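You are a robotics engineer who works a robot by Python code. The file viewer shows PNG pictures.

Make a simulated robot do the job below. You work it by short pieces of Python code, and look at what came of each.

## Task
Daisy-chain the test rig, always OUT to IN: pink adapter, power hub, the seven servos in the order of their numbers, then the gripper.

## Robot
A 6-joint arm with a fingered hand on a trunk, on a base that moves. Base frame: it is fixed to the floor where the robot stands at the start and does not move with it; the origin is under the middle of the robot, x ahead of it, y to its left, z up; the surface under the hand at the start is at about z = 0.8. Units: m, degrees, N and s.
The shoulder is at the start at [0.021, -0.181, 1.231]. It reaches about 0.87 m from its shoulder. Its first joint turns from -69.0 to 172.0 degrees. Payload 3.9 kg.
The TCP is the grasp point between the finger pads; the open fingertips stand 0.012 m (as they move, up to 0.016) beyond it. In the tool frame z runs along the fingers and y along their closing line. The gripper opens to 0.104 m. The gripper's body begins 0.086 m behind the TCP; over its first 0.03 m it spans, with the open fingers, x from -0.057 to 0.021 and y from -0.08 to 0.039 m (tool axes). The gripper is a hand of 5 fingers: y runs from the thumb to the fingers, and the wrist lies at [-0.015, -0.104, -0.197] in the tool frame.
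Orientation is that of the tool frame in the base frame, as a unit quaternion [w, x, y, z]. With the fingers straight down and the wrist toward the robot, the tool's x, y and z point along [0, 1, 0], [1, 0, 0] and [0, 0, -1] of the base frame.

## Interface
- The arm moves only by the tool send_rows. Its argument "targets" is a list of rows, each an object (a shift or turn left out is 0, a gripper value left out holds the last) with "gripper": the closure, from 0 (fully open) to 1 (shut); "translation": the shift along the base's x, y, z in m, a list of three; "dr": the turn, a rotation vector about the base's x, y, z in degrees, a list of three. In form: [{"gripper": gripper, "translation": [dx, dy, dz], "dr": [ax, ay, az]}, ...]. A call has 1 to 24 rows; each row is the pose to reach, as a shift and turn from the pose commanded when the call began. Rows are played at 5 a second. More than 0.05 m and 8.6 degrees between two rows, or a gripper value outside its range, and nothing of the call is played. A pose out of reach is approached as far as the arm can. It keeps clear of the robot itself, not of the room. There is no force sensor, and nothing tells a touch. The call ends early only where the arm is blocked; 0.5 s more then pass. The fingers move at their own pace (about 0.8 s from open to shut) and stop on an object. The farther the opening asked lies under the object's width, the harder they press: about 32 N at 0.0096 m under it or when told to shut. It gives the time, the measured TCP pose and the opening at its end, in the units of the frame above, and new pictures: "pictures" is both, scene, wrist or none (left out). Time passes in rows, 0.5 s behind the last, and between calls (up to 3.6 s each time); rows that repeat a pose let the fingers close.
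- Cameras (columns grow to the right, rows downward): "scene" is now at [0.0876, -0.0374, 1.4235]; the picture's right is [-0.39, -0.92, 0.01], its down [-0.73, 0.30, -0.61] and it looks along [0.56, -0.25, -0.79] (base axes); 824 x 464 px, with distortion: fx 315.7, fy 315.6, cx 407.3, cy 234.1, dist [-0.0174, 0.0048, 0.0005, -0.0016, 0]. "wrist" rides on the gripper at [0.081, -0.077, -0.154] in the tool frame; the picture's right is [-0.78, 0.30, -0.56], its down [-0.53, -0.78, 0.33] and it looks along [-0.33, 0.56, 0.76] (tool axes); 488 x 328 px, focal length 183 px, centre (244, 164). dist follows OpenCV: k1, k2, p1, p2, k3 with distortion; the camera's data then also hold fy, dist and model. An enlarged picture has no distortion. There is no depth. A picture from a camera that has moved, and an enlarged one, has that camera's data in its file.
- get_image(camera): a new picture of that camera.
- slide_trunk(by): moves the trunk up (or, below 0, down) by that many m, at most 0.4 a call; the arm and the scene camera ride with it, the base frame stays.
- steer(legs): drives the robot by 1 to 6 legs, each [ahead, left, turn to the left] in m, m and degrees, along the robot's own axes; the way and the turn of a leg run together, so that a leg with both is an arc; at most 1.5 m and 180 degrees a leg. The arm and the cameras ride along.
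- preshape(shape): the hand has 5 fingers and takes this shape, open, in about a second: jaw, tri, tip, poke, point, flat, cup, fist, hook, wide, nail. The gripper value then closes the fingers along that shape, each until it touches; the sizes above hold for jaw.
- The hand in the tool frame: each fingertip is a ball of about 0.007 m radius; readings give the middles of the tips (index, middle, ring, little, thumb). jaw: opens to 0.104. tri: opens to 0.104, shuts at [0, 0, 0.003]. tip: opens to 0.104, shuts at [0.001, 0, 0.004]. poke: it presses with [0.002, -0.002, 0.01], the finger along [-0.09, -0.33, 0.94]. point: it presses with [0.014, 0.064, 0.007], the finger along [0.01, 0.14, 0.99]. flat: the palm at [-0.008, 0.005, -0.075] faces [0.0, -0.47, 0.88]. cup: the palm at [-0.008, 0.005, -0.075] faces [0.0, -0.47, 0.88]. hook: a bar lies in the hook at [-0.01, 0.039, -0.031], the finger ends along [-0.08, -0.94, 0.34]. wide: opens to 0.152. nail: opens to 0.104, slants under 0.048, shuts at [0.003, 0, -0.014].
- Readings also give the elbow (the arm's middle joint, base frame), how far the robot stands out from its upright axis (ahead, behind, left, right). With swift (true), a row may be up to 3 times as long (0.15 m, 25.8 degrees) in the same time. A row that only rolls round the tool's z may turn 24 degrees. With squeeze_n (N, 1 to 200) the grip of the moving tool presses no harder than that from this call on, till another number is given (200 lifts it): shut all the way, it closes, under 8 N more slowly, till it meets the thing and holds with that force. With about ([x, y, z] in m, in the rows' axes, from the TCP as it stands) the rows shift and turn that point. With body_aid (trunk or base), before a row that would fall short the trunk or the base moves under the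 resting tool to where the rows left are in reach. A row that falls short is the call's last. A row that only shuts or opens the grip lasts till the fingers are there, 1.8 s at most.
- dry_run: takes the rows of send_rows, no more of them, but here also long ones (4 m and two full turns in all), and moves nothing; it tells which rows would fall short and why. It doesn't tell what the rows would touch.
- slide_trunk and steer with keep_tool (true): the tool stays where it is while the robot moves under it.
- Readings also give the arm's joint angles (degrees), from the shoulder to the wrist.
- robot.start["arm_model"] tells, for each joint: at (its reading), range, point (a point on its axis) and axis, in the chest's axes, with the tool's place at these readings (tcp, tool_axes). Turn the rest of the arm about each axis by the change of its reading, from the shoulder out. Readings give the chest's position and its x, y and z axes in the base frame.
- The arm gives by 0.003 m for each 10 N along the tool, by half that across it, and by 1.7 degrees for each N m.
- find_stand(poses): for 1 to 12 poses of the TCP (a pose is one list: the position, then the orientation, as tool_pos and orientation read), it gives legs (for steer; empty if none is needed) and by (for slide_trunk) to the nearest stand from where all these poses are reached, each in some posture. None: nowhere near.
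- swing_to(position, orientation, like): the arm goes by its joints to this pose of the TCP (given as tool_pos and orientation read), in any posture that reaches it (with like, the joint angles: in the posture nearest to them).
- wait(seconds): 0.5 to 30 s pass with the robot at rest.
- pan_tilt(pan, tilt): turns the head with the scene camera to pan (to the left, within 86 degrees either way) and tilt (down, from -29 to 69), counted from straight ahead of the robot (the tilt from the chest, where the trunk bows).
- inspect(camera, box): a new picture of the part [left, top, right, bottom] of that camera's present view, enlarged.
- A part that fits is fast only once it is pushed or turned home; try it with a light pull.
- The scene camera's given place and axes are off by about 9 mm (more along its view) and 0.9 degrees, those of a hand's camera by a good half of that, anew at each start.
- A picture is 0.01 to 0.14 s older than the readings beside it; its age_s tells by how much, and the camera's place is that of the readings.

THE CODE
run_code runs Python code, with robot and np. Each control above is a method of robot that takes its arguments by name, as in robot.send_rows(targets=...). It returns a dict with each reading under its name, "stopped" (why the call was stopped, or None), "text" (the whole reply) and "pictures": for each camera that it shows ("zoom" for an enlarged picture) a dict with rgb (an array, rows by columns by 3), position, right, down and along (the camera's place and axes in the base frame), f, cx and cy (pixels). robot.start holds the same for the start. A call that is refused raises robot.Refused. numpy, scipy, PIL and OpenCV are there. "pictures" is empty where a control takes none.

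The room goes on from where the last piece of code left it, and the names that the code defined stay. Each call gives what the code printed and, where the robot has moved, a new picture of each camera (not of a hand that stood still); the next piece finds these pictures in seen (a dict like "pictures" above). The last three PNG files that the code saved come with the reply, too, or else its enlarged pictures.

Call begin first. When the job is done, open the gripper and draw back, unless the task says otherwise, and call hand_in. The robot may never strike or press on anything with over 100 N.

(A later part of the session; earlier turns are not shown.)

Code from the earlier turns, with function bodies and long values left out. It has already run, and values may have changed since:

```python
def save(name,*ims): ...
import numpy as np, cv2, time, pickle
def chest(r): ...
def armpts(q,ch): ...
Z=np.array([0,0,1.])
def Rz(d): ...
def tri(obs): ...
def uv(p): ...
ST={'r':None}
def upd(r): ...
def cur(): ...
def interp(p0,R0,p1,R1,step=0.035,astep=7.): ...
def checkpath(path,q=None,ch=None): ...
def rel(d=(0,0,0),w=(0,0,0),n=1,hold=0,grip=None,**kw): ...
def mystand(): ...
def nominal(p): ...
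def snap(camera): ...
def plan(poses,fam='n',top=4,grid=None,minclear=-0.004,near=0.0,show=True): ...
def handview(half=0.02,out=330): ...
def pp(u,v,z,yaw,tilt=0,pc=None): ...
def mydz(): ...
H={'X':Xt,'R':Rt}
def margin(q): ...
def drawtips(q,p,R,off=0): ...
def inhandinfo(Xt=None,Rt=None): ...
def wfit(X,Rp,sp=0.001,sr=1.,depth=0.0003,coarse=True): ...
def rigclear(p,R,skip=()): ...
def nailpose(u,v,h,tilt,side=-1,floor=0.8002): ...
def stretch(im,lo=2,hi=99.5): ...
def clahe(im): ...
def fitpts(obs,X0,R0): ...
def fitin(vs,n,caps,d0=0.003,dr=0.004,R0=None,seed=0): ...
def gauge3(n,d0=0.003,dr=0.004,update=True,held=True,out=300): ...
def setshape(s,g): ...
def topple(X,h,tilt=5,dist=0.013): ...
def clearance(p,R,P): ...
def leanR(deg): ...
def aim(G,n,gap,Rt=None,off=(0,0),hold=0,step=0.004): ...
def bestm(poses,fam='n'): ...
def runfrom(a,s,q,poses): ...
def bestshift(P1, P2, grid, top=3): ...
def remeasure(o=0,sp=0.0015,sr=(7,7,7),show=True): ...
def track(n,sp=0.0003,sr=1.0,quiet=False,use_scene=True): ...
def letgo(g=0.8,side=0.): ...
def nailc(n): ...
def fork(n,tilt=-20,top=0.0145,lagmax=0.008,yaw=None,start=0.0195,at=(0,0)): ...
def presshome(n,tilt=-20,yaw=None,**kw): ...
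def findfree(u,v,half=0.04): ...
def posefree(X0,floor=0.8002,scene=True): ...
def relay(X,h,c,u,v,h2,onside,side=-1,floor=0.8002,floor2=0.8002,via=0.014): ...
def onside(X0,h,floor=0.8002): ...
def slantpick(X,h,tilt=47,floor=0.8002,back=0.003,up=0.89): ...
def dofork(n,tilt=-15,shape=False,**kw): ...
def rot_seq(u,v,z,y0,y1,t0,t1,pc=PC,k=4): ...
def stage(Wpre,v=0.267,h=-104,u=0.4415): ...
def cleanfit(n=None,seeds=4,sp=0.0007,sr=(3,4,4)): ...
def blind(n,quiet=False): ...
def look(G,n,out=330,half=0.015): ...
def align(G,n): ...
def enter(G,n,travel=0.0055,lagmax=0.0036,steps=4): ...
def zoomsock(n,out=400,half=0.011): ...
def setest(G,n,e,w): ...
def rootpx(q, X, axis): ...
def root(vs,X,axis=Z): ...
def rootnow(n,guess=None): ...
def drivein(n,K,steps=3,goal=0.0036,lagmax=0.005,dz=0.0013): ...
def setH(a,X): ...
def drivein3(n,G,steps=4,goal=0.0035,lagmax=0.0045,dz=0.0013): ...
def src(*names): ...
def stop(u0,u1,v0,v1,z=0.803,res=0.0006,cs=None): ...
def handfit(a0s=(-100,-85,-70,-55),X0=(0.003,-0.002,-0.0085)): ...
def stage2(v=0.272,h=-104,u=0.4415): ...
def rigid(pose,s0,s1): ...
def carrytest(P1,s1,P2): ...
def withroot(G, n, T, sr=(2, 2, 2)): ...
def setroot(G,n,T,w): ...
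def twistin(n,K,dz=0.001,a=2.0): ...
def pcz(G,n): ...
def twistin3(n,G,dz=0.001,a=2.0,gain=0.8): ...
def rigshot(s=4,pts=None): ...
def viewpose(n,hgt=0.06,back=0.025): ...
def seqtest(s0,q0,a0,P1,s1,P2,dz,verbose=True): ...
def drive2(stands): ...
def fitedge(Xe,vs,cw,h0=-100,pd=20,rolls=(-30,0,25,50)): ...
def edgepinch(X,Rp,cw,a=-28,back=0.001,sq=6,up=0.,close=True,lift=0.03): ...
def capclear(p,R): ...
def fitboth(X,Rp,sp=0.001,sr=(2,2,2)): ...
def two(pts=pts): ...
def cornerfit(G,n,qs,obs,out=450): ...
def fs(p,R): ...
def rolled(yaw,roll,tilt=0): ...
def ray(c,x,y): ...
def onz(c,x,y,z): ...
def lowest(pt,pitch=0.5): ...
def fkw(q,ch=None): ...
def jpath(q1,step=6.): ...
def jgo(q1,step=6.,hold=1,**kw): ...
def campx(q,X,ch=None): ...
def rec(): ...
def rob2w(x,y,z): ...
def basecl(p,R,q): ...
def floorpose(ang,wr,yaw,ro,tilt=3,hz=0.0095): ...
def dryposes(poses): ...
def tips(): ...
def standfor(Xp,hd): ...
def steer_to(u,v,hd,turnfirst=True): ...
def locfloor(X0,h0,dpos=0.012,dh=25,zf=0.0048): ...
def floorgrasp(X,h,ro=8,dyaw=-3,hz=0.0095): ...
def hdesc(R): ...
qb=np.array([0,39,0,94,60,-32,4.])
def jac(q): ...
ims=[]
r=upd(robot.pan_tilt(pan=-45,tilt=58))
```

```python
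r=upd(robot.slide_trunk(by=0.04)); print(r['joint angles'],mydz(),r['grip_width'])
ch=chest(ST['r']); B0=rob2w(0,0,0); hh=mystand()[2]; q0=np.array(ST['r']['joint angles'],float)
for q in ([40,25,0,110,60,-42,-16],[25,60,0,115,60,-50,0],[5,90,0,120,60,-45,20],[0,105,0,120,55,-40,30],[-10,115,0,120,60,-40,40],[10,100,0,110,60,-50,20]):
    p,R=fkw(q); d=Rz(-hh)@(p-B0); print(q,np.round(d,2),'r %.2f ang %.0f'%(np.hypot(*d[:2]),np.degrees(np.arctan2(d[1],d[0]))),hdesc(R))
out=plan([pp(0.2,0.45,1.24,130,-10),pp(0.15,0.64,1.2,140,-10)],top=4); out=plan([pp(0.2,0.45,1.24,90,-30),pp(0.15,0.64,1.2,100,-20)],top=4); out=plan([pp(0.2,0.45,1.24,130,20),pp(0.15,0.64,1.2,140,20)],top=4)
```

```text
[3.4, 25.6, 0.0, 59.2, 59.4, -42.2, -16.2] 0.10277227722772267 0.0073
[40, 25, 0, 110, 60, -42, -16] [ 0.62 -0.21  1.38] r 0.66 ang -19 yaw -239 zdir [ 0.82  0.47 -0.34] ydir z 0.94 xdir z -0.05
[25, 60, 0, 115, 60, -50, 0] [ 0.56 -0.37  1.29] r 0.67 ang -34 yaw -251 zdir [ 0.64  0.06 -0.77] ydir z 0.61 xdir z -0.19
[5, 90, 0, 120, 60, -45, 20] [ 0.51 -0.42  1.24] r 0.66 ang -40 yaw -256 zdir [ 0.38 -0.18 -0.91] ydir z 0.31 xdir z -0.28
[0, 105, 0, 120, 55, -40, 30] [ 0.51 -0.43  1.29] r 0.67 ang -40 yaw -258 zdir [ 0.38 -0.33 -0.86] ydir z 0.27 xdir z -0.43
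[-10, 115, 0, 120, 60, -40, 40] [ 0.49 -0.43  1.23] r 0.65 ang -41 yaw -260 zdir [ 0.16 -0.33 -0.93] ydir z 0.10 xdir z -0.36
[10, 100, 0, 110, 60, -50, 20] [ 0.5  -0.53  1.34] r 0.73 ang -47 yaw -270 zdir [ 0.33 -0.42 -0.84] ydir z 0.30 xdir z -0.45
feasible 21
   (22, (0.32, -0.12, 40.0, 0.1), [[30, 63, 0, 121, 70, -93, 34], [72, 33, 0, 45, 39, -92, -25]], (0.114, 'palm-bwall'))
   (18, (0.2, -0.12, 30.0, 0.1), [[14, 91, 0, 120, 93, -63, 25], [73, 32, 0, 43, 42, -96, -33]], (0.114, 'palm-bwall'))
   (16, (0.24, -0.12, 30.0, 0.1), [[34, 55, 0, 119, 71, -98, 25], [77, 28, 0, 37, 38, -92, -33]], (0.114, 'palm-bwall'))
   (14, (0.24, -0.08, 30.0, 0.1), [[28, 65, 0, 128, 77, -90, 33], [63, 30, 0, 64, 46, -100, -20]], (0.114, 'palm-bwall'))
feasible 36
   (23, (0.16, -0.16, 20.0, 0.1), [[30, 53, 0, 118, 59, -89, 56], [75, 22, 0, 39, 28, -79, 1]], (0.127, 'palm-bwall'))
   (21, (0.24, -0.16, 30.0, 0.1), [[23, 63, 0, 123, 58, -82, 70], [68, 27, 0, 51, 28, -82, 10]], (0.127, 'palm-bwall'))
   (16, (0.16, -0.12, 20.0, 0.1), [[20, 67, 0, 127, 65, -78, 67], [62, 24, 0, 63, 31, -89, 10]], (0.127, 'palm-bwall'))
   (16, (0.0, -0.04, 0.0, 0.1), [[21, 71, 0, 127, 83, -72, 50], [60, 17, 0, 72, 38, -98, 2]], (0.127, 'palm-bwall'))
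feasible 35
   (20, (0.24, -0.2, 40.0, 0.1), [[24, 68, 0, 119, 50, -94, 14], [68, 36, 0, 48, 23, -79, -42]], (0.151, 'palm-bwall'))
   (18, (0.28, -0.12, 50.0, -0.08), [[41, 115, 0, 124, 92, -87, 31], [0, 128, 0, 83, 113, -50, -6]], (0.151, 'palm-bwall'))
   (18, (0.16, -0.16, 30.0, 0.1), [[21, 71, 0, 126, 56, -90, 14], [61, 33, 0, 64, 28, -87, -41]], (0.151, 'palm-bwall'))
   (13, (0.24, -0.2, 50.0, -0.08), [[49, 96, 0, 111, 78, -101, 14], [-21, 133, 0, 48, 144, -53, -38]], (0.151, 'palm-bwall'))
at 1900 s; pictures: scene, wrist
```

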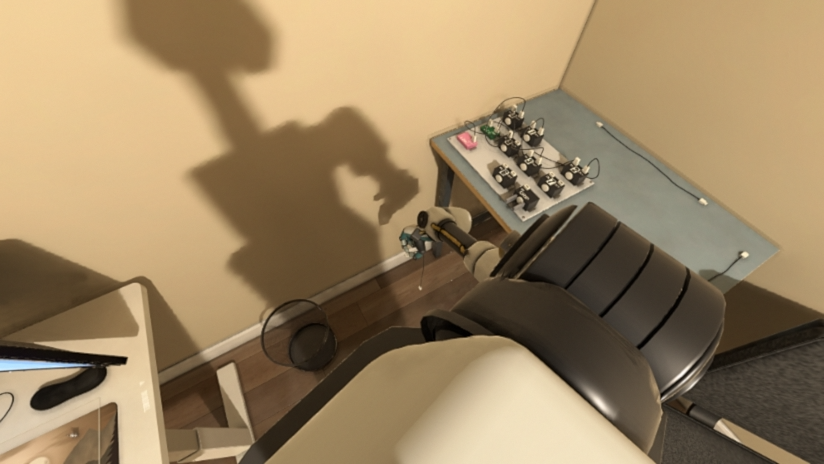

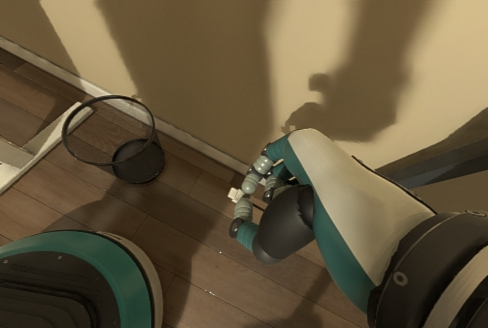

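```python
qu=np.array([14,91,0,120,93,-63,25.]); ok=True
for t in np.linspace(0,1,11):
    q=q0+(qu-q0)*t; p,R=fkw(q); cl=clearance(p,R,armpts(q,ch)); print(np.round(uv(p),2),cl,hdesc(R)); ok&=cl[0]>0.03
if ok:
    r=jgo(qu,4); print(r['grip_width']); r=upd(robot.pan_tilt(pan=-45,tilt=35)); save('a.png',handview(0.025,400))
```

```text
[-0.11 -0.01  0.67] (0.101, 'wrist-table') yaw 79 zdir [-0.1   0.39 -0.92] ydir z -0.16 xdir z 0.37
[-0.17  0.02  0.73] (0.097, 'wrist-jaws') yaw 79 zdir [-0.02  0.38 -0.92] ydir z -0.08 xdir z 0.37
[-0.21  0.04  0.8 ] (0.124, 'wrist-jaws') yaw 81 zdir [ 0.05  0.37 -0.93] ydir z -0.01 xdir z 0.38
[-0.24  0.05  0.88] (0.13, 'index-lwall') yaw 83 zdir [ 0.1   0.37 -0.92] ydir z 0.05 xdir z 0.38
[-0.26  0.06  0.95] (0.113, 'index-lwall') yaw 86 zdir [ 0.13  0.36 -0.92] ydir z 0.10 xdir z 0.37
[-0.26  0.05  1.01] (0.106, 'index-lwall') yaw -271 zdir [ 0.15  0.35 -0.92] ydir z 0.13 xdir z 0.36
[-0.26  0.04  1.08] (0.109, 'palm-lwall') yaw -268 zdir [ 0.14  0.34 -0.93] ydir z 0.15 xdir z 0.34
[-0.25  0.02  1.13] (0.118, 'palm-lwall') yaw -265 zdir [ 0.12  0.32 -0.94] ydir z 0.14 xdir z 0.31
[-0.23  0.01  1.17] (0.135, 'palm-lwall') yaw -263 zdir [ 0.09  0.29 -0.95] ydir z 0.12 xdir z 0.27
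[-0.2  -0.01  1.2 ] (0.157, 'palm-lwall') yaw -261 zdir [ 0.04  0.24 -0.97] ydir z 0.07 xdir z 0.23
[-0.17 -0.03  1.23] (0.184, 'palm-lwall') yaw -260 zdir [-0.02  0.19 -0.98] ydir z 0.01 xdir z 0.19
J [8.7, 92.6, 0.0, 116.7, 93.7, -55.1, 22.6] tcp [-0.194 -0.019  1.214] 
0.0067
at 1907 s; pictures: scene, wrist, a.png
```

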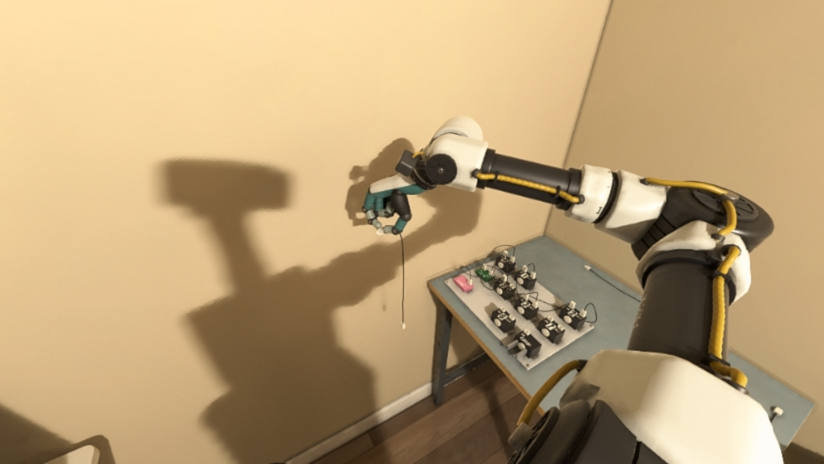

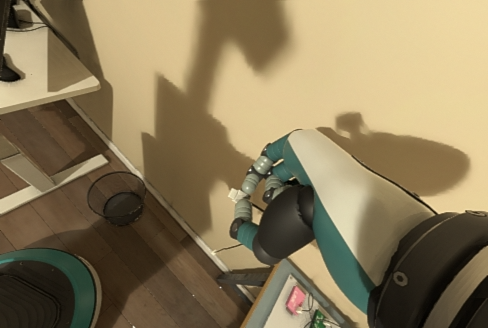

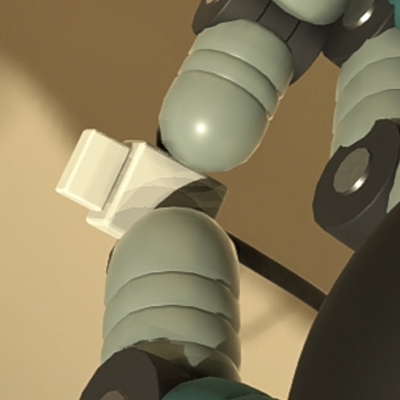

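```python
for n in ['cur','upd','drive','drive2','pp','go','follow','relay','pick_nail','locate_flat','handfit','stage2','edgepinch']:
    try:
        print('#####',n); 
        r=src(n)
        if r: print(r)
    except Exception as e: print('ERR',n,e)
```

```text
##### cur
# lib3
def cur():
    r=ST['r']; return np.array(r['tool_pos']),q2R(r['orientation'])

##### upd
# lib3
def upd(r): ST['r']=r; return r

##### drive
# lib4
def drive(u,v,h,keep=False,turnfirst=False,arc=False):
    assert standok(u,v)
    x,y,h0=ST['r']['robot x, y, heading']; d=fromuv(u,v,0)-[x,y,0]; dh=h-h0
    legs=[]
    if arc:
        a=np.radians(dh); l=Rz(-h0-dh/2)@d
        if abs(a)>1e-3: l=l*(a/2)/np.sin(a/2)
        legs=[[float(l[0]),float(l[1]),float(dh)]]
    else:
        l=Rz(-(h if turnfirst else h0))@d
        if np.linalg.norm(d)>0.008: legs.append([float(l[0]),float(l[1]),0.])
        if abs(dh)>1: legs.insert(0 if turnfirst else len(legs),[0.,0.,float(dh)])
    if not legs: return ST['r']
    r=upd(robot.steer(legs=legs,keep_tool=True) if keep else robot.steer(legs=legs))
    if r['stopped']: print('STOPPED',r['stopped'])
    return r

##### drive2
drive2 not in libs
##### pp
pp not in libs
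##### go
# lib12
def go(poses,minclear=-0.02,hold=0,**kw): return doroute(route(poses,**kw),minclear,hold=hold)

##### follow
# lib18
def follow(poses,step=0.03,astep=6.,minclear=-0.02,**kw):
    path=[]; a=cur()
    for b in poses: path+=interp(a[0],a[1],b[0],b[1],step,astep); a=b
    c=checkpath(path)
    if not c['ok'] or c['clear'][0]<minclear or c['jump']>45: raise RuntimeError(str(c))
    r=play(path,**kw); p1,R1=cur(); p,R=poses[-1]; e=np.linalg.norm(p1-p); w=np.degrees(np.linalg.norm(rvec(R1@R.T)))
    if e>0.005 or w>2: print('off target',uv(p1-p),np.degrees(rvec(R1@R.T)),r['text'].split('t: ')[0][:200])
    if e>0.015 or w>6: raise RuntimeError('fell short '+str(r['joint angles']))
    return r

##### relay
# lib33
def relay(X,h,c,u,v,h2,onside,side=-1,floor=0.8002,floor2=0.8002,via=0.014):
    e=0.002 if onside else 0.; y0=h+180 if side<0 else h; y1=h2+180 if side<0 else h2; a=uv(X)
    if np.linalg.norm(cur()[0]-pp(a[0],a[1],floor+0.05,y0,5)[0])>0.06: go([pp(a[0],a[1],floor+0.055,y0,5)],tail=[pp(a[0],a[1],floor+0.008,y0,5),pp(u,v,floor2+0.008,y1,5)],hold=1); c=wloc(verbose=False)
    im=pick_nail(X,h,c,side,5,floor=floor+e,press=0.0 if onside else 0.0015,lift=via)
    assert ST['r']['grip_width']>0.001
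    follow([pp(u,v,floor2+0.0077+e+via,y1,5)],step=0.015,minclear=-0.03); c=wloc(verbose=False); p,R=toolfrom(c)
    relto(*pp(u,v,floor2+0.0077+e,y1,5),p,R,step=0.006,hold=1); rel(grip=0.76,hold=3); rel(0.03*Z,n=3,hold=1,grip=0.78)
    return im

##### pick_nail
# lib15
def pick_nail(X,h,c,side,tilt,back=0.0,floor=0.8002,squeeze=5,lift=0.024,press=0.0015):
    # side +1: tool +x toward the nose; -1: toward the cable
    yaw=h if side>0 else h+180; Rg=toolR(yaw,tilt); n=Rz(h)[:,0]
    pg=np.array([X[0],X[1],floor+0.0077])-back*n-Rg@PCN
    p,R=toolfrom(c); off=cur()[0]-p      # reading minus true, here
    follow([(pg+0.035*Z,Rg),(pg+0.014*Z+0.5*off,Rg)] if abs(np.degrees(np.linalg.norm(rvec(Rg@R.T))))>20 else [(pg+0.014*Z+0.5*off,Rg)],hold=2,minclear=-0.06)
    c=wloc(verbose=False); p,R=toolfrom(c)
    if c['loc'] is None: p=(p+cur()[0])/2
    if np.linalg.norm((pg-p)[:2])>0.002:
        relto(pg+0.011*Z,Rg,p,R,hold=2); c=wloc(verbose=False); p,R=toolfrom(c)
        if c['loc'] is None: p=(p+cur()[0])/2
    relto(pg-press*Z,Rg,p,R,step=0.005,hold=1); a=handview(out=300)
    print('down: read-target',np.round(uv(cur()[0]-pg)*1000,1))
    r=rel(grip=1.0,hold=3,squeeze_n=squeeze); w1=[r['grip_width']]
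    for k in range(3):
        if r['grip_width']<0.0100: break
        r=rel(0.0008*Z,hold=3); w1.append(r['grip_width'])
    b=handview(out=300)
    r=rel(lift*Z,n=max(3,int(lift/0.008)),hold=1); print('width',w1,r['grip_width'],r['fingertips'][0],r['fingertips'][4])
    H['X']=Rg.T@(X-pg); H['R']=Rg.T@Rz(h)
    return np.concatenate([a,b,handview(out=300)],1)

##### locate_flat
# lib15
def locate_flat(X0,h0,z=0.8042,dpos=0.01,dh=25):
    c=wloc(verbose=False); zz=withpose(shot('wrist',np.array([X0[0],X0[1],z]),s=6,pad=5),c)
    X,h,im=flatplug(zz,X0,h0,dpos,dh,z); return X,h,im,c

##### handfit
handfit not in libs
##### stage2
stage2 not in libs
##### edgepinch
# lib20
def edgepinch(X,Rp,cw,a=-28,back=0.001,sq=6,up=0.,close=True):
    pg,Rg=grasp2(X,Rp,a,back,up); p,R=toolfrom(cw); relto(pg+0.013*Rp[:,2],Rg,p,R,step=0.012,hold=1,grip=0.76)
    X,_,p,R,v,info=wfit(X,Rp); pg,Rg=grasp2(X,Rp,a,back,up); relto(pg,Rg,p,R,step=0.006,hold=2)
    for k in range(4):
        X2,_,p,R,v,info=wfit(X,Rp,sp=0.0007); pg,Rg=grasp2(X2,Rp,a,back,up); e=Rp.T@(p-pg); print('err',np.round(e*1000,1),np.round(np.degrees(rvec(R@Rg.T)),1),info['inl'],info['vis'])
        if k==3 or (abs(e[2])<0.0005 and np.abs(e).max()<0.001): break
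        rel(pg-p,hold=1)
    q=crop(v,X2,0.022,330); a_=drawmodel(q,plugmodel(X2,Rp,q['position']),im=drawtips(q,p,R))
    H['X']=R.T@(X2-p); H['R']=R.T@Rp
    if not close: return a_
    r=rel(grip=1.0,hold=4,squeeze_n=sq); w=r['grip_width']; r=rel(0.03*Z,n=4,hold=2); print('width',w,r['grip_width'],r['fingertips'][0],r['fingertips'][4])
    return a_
at 1907 s; pictures: none, as the robot has not moved
```

```python
import inspect, glob, os
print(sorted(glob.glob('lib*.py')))
fn=[k for k,v in globals().items() if callable(v) and hasattr(v,'__code__')]
out=[]
for k in sorted(fn):
    try:
        out.append(k+str(inspect.signature(globals()[k])))
    except Exception as e: pass
print('\n'.join(out))
```

```text
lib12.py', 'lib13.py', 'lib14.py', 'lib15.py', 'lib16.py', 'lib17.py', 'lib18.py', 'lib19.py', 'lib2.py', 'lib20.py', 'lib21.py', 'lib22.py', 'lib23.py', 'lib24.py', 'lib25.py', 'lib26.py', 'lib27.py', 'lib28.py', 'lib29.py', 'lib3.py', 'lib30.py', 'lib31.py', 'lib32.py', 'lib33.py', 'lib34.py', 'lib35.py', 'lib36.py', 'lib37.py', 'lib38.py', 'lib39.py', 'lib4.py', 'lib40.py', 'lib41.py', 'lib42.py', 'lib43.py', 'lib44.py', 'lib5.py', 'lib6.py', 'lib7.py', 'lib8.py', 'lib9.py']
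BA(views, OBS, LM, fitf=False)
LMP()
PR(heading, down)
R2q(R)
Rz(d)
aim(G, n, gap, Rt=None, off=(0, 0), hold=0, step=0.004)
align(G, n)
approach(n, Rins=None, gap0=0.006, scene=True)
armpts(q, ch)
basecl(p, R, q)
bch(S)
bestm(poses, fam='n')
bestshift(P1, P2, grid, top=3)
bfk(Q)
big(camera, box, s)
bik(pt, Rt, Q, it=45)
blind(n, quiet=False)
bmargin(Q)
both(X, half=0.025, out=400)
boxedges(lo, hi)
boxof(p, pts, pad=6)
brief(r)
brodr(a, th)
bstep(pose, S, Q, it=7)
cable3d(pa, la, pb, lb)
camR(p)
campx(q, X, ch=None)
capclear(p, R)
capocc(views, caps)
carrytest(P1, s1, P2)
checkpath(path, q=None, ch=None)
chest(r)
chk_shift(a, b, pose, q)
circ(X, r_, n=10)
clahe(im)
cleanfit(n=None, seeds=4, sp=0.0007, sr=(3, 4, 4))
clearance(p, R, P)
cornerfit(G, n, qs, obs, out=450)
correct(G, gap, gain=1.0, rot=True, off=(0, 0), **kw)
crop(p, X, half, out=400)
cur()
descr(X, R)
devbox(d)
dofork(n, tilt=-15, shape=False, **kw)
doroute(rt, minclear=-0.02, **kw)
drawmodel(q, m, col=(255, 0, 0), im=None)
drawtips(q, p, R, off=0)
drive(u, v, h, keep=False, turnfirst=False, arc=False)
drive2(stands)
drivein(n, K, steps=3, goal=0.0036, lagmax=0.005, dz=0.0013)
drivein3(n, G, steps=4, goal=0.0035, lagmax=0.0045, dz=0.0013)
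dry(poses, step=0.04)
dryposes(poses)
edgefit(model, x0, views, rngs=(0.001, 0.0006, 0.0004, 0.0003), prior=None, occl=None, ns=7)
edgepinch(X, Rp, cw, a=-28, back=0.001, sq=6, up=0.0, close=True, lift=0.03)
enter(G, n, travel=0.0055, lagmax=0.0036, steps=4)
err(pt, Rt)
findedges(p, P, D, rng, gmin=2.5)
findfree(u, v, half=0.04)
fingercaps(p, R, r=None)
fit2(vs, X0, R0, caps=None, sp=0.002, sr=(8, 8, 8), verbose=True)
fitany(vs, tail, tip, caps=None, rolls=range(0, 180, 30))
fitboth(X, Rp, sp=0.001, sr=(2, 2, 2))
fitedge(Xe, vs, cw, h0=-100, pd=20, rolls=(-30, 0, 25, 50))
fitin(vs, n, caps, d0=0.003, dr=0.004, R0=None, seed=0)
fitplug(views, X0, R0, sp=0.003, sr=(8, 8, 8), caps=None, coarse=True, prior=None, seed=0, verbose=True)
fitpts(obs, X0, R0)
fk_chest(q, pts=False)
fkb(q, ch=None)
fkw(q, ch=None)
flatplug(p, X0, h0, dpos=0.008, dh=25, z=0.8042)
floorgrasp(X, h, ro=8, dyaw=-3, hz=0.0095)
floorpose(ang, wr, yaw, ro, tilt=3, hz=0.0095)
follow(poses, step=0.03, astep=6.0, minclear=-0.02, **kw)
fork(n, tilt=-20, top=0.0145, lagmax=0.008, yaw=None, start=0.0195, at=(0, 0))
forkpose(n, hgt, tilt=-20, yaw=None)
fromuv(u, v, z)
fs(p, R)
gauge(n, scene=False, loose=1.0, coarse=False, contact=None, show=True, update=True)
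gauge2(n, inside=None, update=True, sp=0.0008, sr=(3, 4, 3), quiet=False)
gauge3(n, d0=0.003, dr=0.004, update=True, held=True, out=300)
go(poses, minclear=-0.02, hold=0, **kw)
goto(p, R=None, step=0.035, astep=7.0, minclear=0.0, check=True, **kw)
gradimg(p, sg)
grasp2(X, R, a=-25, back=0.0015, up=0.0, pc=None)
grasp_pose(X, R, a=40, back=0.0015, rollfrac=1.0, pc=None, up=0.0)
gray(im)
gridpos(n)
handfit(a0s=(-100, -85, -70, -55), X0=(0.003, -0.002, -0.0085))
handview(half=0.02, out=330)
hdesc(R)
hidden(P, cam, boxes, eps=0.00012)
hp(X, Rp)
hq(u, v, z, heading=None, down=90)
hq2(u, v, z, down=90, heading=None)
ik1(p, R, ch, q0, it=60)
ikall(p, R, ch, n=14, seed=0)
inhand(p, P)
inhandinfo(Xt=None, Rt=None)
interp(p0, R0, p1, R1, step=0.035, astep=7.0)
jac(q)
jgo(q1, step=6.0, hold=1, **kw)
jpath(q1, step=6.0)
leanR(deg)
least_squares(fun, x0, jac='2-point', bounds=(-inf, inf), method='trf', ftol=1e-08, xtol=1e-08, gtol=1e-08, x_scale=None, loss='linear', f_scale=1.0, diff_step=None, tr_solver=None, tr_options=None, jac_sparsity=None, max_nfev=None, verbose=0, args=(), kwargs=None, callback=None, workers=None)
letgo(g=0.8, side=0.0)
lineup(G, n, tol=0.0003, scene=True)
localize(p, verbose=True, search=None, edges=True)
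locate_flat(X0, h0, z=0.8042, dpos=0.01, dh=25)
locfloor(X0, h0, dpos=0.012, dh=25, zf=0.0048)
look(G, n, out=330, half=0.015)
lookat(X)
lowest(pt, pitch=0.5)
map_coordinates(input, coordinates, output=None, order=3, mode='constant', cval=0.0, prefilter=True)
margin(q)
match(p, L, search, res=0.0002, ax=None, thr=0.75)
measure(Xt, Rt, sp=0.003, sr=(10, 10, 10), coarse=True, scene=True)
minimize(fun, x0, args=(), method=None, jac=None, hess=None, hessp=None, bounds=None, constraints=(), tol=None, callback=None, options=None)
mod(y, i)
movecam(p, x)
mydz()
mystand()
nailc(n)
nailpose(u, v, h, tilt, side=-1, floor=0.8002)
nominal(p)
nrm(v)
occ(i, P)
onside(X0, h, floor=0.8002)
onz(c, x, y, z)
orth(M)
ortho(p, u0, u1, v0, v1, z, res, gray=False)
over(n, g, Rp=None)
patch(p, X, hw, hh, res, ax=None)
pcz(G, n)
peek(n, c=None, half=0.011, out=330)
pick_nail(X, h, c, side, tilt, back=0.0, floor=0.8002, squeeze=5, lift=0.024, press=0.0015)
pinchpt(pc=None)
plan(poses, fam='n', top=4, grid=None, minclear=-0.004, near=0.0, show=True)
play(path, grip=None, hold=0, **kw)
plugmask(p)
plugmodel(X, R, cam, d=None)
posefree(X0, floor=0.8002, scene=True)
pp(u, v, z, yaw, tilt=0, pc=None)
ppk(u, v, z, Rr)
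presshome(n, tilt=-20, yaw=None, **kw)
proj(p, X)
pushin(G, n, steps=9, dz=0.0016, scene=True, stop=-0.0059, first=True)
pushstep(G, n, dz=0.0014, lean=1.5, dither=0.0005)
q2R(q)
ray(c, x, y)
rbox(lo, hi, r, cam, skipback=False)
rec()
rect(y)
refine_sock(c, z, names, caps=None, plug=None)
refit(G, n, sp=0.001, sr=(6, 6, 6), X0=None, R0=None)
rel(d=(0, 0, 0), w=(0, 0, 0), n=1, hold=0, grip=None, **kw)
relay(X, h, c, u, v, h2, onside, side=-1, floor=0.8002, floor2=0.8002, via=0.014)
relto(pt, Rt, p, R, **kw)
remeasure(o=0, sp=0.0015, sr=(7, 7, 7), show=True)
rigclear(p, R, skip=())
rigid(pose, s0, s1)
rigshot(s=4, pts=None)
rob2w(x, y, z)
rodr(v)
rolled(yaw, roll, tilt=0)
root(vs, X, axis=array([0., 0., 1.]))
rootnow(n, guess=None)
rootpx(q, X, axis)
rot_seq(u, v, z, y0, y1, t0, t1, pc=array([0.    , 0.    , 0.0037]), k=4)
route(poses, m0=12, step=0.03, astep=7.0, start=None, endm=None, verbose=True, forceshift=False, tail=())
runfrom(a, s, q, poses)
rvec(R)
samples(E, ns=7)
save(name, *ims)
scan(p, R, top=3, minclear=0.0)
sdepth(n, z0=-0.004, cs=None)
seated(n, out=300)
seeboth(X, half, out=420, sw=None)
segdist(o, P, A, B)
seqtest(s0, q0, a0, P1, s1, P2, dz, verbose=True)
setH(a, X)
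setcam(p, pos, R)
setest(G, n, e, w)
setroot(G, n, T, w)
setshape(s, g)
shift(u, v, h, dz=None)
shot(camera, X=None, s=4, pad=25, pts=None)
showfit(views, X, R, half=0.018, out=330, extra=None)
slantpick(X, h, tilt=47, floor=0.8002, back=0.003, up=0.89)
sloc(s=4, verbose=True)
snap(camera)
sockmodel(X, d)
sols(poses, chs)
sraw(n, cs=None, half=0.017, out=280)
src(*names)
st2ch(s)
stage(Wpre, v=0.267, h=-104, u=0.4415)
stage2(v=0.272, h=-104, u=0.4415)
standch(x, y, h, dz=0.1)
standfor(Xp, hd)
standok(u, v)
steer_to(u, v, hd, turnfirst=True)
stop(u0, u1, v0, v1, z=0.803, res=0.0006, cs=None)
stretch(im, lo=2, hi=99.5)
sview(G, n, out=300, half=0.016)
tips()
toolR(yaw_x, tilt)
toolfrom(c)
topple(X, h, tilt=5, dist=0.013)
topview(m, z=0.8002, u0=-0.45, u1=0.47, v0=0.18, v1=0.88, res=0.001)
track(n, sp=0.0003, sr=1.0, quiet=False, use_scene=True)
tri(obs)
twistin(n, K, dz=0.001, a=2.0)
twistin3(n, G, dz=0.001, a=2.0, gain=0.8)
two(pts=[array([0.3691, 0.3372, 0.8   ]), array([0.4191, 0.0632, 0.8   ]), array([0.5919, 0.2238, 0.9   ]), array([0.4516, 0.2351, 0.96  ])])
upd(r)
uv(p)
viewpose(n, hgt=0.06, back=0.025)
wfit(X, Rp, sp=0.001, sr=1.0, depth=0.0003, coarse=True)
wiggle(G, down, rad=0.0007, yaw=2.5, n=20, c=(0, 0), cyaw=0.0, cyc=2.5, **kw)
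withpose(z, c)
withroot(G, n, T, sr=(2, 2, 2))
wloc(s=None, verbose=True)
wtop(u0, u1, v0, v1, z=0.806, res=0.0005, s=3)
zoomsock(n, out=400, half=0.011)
at 1907 s; pictures: none, as the robot has not moved
```

```python
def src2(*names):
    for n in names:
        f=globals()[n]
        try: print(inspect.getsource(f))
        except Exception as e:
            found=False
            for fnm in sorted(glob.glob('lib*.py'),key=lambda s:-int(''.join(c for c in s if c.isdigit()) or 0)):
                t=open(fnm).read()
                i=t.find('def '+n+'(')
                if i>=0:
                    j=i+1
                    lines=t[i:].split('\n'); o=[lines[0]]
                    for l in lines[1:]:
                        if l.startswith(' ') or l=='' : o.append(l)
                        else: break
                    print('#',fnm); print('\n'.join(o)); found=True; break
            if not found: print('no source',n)
src2('pp','toolR','hp','PR','over','drive2','stage2','handfit','rel','relto','route','doroute','plan','shift','checkpath','clearance','two','rigshot','stop','wtop','both','letgo','dofork','fork')
```

```text
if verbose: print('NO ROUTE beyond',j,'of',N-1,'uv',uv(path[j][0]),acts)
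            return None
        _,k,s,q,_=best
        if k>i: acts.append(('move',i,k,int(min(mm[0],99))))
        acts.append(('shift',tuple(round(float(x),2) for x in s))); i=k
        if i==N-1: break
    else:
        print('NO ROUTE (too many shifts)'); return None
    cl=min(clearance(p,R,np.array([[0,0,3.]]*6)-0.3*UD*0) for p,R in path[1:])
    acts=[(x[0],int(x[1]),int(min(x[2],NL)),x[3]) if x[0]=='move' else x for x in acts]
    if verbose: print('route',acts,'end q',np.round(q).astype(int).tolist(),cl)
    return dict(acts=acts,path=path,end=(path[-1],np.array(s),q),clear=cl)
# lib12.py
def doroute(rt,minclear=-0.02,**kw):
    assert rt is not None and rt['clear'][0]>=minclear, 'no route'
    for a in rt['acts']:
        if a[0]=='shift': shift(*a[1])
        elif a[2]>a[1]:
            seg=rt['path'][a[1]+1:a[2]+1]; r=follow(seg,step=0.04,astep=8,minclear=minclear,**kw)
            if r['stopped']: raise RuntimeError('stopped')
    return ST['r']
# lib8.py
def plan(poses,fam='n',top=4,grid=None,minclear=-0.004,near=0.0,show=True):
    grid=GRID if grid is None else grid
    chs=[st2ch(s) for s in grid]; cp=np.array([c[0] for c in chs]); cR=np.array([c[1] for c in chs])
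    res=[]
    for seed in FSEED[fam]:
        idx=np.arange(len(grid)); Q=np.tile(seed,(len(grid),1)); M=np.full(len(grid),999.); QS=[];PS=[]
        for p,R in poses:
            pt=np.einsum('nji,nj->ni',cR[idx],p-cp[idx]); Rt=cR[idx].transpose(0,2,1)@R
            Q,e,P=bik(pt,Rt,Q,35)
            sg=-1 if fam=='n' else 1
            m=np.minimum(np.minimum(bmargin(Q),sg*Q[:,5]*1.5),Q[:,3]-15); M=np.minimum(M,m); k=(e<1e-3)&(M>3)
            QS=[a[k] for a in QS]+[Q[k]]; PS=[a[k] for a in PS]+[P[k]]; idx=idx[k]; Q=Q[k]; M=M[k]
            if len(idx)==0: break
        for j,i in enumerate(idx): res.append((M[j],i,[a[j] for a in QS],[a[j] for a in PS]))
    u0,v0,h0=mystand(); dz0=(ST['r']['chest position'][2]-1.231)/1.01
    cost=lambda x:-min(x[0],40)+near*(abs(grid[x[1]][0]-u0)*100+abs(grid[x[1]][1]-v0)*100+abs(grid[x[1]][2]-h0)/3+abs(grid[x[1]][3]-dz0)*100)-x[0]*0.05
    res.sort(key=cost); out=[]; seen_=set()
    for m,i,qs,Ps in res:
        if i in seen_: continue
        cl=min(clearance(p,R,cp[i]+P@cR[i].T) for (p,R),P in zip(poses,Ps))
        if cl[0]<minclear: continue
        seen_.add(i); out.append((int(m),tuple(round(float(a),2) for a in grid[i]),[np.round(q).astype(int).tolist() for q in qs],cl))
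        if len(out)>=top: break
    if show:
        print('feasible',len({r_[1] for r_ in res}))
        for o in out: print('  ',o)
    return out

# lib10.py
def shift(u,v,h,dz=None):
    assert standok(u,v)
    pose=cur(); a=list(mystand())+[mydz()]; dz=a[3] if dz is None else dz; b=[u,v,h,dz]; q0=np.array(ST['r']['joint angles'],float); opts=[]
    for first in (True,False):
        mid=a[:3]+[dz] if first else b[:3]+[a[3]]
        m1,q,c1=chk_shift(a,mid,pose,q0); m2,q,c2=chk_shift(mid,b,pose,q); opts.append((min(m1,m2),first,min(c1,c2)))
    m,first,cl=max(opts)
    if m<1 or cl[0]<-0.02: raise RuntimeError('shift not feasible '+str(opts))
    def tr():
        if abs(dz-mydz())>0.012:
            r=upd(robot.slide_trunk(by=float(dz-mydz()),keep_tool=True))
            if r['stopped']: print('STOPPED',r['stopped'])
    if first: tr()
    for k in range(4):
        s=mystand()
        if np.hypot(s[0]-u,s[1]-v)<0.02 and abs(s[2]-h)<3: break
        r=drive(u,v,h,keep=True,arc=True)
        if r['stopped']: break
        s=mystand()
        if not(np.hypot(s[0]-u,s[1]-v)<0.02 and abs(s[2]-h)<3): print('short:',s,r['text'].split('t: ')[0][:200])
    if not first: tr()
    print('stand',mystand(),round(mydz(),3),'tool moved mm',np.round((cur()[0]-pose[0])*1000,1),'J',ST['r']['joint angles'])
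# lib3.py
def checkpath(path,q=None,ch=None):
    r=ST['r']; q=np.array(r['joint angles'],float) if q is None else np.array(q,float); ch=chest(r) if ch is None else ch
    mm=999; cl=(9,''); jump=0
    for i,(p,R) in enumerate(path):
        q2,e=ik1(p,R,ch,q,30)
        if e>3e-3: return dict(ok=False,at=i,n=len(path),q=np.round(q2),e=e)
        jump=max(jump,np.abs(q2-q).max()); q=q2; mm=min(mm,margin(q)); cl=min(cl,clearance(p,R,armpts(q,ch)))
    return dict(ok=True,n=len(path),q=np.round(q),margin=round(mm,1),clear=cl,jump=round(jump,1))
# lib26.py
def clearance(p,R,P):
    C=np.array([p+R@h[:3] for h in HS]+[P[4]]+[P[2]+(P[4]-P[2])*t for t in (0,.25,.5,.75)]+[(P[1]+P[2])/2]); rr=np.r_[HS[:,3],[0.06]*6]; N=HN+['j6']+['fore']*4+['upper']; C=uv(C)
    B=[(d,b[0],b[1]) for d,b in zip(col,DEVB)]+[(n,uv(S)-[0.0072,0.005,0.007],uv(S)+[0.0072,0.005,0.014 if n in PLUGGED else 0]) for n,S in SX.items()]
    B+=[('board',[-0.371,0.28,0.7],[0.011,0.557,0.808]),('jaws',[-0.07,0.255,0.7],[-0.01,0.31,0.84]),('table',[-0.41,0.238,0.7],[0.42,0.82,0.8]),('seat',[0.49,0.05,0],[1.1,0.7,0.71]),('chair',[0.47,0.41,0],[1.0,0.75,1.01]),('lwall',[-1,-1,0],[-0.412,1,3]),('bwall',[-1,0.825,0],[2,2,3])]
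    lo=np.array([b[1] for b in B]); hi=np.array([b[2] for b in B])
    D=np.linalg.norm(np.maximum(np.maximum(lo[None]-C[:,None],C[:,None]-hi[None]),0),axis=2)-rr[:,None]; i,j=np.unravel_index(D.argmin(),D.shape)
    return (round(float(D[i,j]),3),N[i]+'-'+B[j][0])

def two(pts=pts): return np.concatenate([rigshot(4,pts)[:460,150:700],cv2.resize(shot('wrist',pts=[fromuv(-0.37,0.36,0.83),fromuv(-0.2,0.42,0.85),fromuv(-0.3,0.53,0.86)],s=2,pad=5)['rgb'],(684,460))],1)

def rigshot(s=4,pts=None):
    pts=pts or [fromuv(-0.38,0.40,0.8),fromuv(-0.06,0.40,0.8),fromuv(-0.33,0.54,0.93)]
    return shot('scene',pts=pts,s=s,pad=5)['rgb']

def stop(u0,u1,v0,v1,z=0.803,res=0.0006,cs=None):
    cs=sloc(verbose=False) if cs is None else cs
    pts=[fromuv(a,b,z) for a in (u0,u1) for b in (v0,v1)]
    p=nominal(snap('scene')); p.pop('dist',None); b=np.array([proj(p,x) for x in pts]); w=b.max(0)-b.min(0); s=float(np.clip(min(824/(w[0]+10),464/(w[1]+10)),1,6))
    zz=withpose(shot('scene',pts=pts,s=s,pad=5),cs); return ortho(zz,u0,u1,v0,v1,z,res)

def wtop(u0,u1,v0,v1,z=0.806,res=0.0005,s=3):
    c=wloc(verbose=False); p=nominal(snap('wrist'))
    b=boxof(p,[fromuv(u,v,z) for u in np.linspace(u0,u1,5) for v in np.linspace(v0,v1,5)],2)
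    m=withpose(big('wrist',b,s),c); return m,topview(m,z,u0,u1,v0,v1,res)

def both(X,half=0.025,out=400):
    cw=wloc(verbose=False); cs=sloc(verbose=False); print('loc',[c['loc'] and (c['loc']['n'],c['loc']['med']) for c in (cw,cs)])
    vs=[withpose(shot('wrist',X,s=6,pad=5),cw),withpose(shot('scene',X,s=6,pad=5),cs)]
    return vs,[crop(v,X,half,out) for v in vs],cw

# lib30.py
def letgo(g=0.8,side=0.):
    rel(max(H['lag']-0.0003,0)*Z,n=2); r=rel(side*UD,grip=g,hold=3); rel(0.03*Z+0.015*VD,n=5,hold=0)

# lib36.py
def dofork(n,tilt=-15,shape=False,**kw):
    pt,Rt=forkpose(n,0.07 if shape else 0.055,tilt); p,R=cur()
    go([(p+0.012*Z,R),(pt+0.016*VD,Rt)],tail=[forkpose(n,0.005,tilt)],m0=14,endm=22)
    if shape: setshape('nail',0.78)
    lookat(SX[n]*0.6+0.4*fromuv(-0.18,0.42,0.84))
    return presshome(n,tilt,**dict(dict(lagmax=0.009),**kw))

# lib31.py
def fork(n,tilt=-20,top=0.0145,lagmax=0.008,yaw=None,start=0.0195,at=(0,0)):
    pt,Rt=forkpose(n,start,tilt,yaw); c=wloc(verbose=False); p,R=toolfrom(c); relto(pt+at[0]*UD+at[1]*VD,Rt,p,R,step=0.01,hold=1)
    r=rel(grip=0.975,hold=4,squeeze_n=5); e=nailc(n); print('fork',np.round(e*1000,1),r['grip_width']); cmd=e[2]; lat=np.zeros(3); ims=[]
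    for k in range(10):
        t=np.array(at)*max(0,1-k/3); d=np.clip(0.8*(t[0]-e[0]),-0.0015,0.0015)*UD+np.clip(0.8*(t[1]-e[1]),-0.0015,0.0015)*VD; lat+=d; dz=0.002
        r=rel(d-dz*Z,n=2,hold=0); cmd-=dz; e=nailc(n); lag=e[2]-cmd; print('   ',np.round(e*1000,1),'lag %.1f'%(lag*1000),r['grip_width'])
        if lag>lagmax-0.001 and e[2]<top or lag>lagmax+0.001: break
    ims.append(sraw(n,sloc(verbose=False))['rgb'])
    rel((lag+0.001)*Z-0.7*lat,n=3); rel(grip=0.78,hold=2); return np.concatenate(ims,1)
at 1907 s; pictures: none, as the robot has not moved
```

```python
src2('pp','toolR','hp','PR','over','drive2','stage2','handfit','rel','relto','rigid','carrytest','runfrom','fitedge','grasp2','slantpick','nailpose','remeasure','aim')
```

```text
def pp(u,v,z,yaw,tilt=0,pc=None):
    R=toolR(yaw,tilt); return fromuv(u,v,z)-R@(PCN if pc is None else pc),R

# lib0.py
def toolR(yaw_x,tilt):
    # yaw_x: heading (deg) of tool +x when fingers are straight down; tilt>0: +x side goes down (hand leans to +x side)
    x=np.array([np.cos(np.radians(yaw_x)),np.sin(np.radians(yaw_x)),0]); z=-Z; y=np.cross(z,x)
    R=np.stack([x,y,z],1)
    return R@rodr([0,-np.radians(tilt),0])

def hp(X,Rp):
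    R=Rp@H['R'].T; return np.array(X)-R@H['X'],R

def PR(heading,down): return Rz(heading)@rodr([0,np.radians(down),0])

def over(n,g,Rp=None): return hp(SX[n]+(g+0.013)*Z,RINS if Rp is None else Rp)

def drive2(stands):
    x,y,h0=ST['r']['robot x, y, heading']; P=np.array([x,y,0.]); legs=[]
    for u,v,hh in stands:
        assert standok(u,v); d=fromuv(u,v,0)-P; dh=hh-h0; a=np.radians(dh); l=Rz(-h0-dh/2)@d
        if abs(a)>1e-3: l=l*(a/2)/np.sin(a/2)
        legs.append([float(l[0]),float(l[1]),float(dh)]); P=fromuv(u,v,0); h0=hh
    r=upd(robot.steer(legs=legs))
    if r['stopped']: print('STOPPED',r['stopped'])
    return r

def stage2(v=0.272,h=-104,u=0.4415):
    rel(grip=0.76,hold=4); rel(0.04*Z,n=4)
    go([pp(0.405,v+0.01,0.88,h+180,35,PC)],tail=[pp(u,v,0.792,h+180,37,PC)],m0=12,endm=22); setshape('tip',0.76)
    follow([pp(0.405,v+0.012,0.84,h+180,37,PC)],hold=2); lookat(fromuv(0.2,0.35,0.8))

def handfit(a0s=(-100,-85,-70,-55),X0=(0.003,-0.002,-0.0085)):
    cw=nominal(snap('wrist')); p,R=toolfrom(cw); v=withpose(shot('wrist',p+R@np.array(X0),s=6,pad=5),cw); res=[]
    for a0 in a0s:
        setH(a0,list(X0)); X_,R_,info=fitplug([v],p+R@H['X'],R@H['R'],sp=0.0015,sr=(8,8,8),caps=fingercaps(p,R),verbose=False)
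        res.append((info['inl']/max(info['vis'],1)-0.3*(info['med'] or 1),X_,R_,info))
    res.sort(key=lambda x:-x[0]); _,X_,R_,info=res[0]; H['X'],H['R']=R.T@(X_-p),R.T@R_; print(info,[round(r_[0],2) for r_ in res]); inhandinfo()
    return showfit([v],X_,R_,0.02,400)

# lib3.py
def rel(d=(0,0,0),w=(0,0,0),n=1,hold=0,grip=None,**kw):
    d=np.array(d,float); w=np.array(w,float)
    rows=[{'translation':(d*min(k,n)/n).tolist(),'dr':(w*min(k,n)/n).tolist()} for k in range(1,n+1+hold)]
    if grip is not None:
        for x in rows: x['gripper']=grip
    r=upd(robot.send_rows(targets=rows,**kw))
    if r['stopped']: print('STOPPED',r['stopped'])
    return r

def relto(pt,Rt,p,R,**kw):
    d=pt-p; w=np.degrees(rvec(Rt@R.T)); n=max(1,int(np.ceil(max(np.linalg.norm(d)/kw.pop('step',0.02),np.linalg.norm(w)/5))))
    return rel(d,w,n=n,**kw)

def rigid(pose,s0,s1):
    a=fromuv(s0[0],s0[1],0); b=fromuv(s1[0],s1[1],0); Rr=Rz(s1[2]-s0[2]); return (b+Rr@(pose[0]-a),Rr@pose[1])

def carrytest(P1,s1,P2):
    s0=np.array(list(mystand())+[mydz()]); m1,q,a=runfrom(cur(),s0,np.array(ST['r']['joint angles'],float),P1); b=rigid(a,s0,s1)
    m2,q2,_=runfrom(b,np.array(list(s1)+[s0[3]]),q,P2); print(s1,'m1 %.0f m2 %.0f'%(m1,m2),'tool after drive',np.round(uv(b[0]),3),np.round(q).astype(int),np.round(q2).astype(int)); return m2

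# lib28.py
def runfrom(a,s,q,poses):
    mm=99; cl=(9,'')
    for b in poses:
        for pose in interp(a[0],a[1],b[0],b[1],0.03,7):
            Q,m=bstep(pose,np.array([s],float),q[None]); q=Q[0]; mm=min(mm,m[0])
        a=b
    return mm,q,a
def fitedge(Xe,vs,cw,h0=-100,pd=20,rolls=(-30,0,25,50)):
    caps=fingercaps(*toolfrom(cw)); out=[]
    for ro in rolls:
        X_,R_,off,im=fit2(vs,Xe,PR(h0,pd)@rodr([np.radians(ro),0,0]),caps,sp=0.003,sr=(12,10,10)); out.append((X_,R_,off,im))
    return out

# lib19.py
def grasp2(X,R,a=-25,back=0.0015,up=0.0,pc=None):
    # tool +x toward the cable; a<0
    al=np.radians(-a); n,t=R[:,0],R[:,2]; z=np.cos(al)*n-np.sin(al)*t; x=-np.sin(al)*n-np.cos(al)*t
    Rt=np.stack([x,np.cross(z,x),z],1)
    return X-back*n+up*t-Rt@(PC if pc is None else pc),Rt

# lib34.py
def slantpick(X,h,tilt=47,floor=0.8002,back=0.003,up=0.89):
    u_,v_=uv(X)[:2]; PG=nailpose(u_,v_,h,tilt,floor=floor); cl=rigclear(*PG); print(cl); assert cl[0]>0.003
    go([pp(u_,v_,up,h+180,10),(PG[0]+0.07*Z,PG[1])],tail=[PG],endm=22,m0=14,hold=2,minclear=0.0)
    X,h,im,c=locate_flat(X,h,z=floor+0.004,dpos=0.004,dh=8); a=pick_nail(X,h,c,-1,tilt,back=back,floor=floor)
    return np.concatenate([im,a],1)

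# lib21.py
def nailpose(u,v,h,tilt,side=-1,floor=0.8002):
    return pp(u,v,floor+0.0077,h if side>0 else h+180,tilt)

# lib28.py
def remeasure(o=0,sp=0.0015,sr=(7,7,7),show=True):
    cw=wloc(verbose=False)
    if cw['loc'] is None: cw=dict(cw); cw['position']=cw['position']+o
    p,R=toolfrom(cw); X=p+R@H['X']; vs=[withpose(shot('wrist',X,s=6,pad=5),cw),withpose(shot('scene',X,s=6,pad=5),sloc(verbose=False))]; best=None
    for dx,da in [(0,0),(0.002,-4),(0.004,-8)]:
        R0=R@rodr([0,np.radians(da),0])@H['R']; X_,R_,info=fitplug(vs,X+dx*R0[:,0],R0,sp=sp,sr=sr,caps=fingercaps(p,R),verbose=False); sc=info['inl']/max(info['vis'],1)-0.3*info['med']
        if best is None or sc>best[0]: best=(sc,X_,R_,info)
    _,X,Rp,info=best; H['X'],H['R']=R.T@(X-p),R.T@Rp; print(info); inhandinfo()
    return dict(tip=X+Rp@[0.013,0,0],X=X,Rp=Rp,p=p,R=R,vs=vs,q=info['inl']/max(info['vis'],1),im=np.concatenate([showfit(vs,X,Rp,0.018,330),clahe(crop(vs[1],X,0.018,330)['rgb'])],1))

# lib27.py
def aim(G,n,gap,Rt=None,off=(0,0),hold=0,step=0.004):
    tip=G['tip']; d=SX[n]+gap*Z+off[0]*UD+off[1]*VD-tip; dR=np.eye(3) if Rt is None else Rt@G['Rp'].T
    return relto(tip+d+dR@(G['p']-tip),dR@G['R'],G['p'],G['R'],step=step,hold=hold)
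at 1907 s; pictures: none, as the robot has not moved
```

```python
r=ST['r']; print(r['text']); p,R=cur(); print(uv(p),hdesc(R),mystand(),mydz()); print(H)
a=snap('scene'); b=snap('wrist'); save('a.png',a['rgb']); save('b.png',b['rgb'])
```

```text
t: 1907.4
tool_pos: [0.0171, 0.1943, 1.2141]
orientation: [-0.112, -0.111, 0.988, 0.013]
grip_width: 0.0064
shape: nail
fingertips: [[0.0035, 0.0095, -0.0148], [-0.0079, -0.0012, -0.0568], [-0.0248, -0.005, -0.0643], [-0.0371, -0.0062, -0.0689], [0.002, -0.0121, -0.0147]]
joint angles: [8.7, 92.6, 0.0, 116.7, 93.6, -55.1, 22.6]
elbow: [0.1688, -0.2084, 1.3581]
trunk travel left (down, up): [-0.445, 0.012]
robot x, y, heading: [-0.3407, -0.282, 93.6]
stands out: [0.503, 0.323, 0.285, 0.583]
chest position: [-0.3325, -0.311, 1.3396]
chest axes: [[-0.0669, 0.9978, -0.0011], [-0.9978, -0.0669, 0.0041], [0.004, 0.0013, 1.0]]
head pan, tilt: [-44.9, 34.9]
[-0.1941 -0.0193  1.2141] yaw -260 zdir [ 0.01  0.22 -0.97] ydir z 0.05 xdir z 0.22 (0.34, -0.282, 93.6) 0.10752475247524733
{'X': array([ 0.0052, -0.0013, -0.009 ]), 'R': array([[ 0.9828,  0.0191, -0.1838],
       [ 0.05  ,  0.9299,  0.3643],
       [ 0.1779, -0.3672,  0.913 ]]), 'lag': np.float64(0.0030290882051063374)}
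at 1907 s; pictures: a.png, b.png
```

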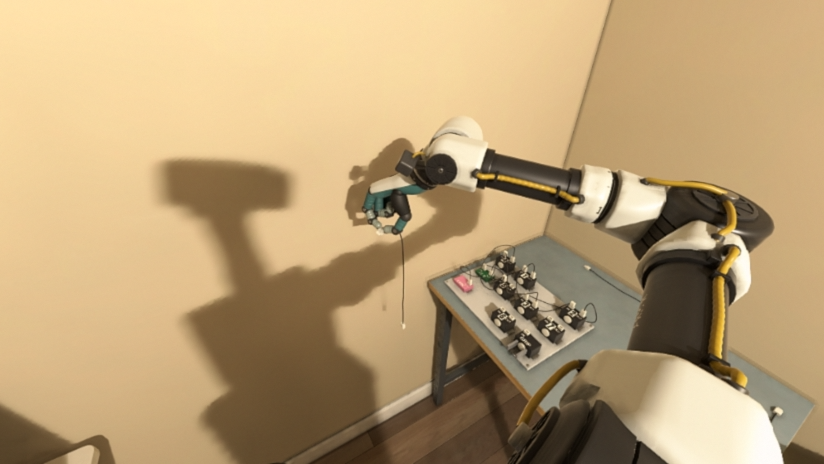

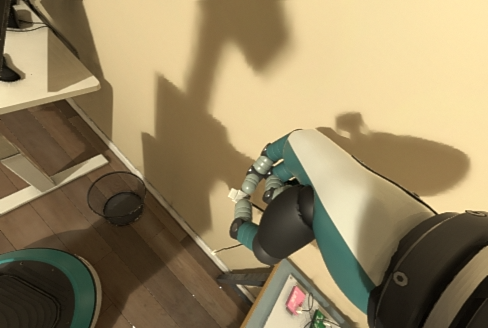

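```python
p,R=cur()
print(checkpath(interp(p,R,p+0.045*Z,R,0.02,5)))
r=rel(0.045*Z,n=3,hold=2); print(r['grip_width'],uv(cur()[0]),r['joint angles'])
a=snap('scene'); b=snap('wrist'); save('a.png',a['rgb']); save('b.png',b['rgb'])
```

```text
{'ok': True, 'n': 3, 'q': array([  3., 112.,   0., 113., 113., -43.,  16.]), 'margin': np.float64(28.5), 'clear': (0.165, 'palm-lwall'), 'jump': np.float64(9.0)}
0.0063 [-0.1948 -0.018   1.2596] [30.5, 72.5, 0.0, 114.6, 84.8, -83.2, 23.1]
at 1909 s; pictures: scene, wrist, a.png, b.png
```

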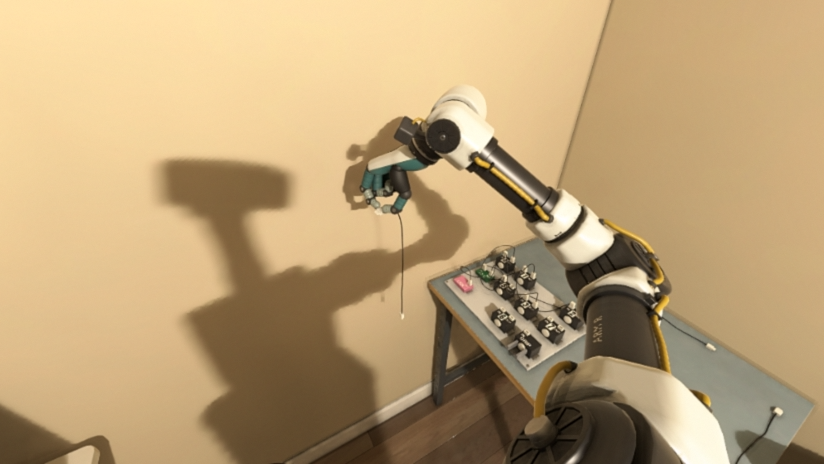

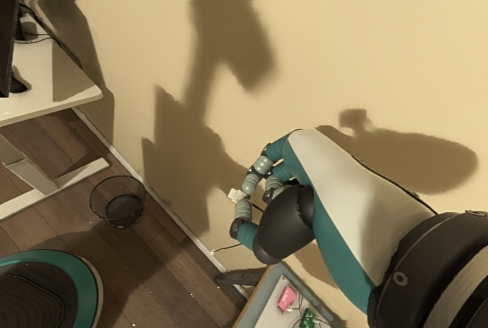

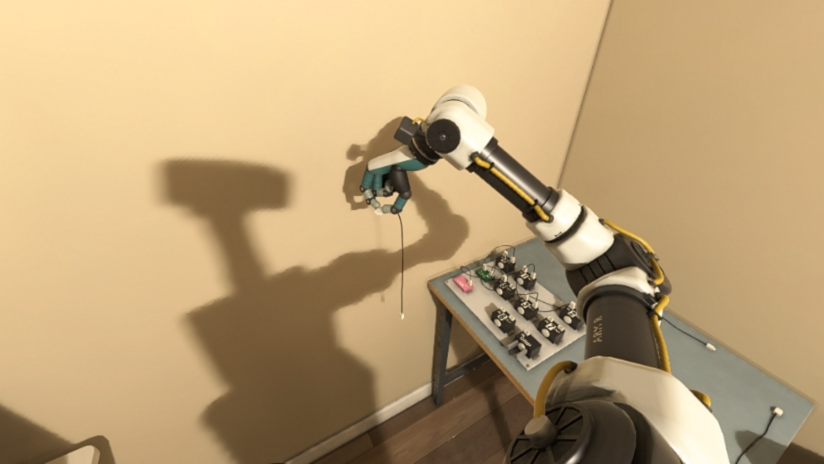

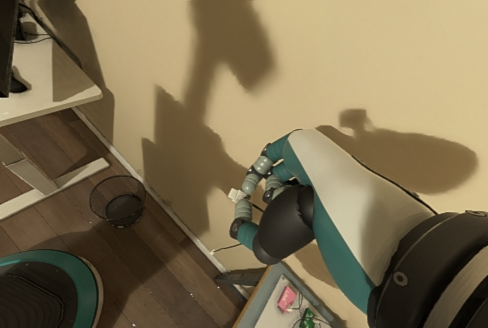

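```python
src2('tri','lookat','ray')
sa=nominal(snap('scene')); wb=nominal(snap('wrist'))
print(uv(tri([(sa,403,317),(wb,215,250)])[0]) if isinstance(tri([(sa,403,317),(wb,215,250)]),tuple) else uv(tri([(sa,403,317),(wb,215,250)])))
```

```text
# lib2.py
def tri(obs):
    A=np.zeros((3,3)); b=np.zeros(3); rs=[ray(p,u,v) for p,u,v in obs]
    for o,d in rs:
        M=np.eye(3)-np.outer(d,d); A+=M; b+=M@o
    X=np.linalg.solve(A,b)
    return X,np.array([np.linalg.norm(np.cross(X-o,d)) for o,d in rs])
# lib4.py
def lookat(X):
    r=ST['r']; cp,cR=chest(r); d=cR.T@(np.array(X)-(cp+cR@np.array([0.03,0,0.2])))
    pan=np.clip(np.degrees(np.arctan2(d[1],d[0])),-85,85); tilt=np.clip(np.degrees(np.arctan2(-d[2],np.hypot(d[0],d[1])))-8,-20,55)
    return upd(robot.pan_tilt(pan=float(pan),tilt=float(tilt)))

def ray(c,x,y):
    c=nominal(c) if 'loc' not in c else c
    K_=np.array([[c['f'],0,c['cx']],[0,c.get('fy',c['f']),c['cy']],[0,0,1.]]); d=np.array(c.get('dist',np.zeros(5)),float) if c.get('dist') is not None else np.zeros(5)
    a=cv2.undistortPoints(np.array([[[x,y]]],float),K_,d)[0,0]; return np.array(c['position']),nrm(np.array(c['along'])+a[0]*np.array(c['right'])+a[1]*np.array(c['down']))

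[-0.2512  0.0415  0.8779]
at 1909 s; pictures: none, as the robot has not moved
```

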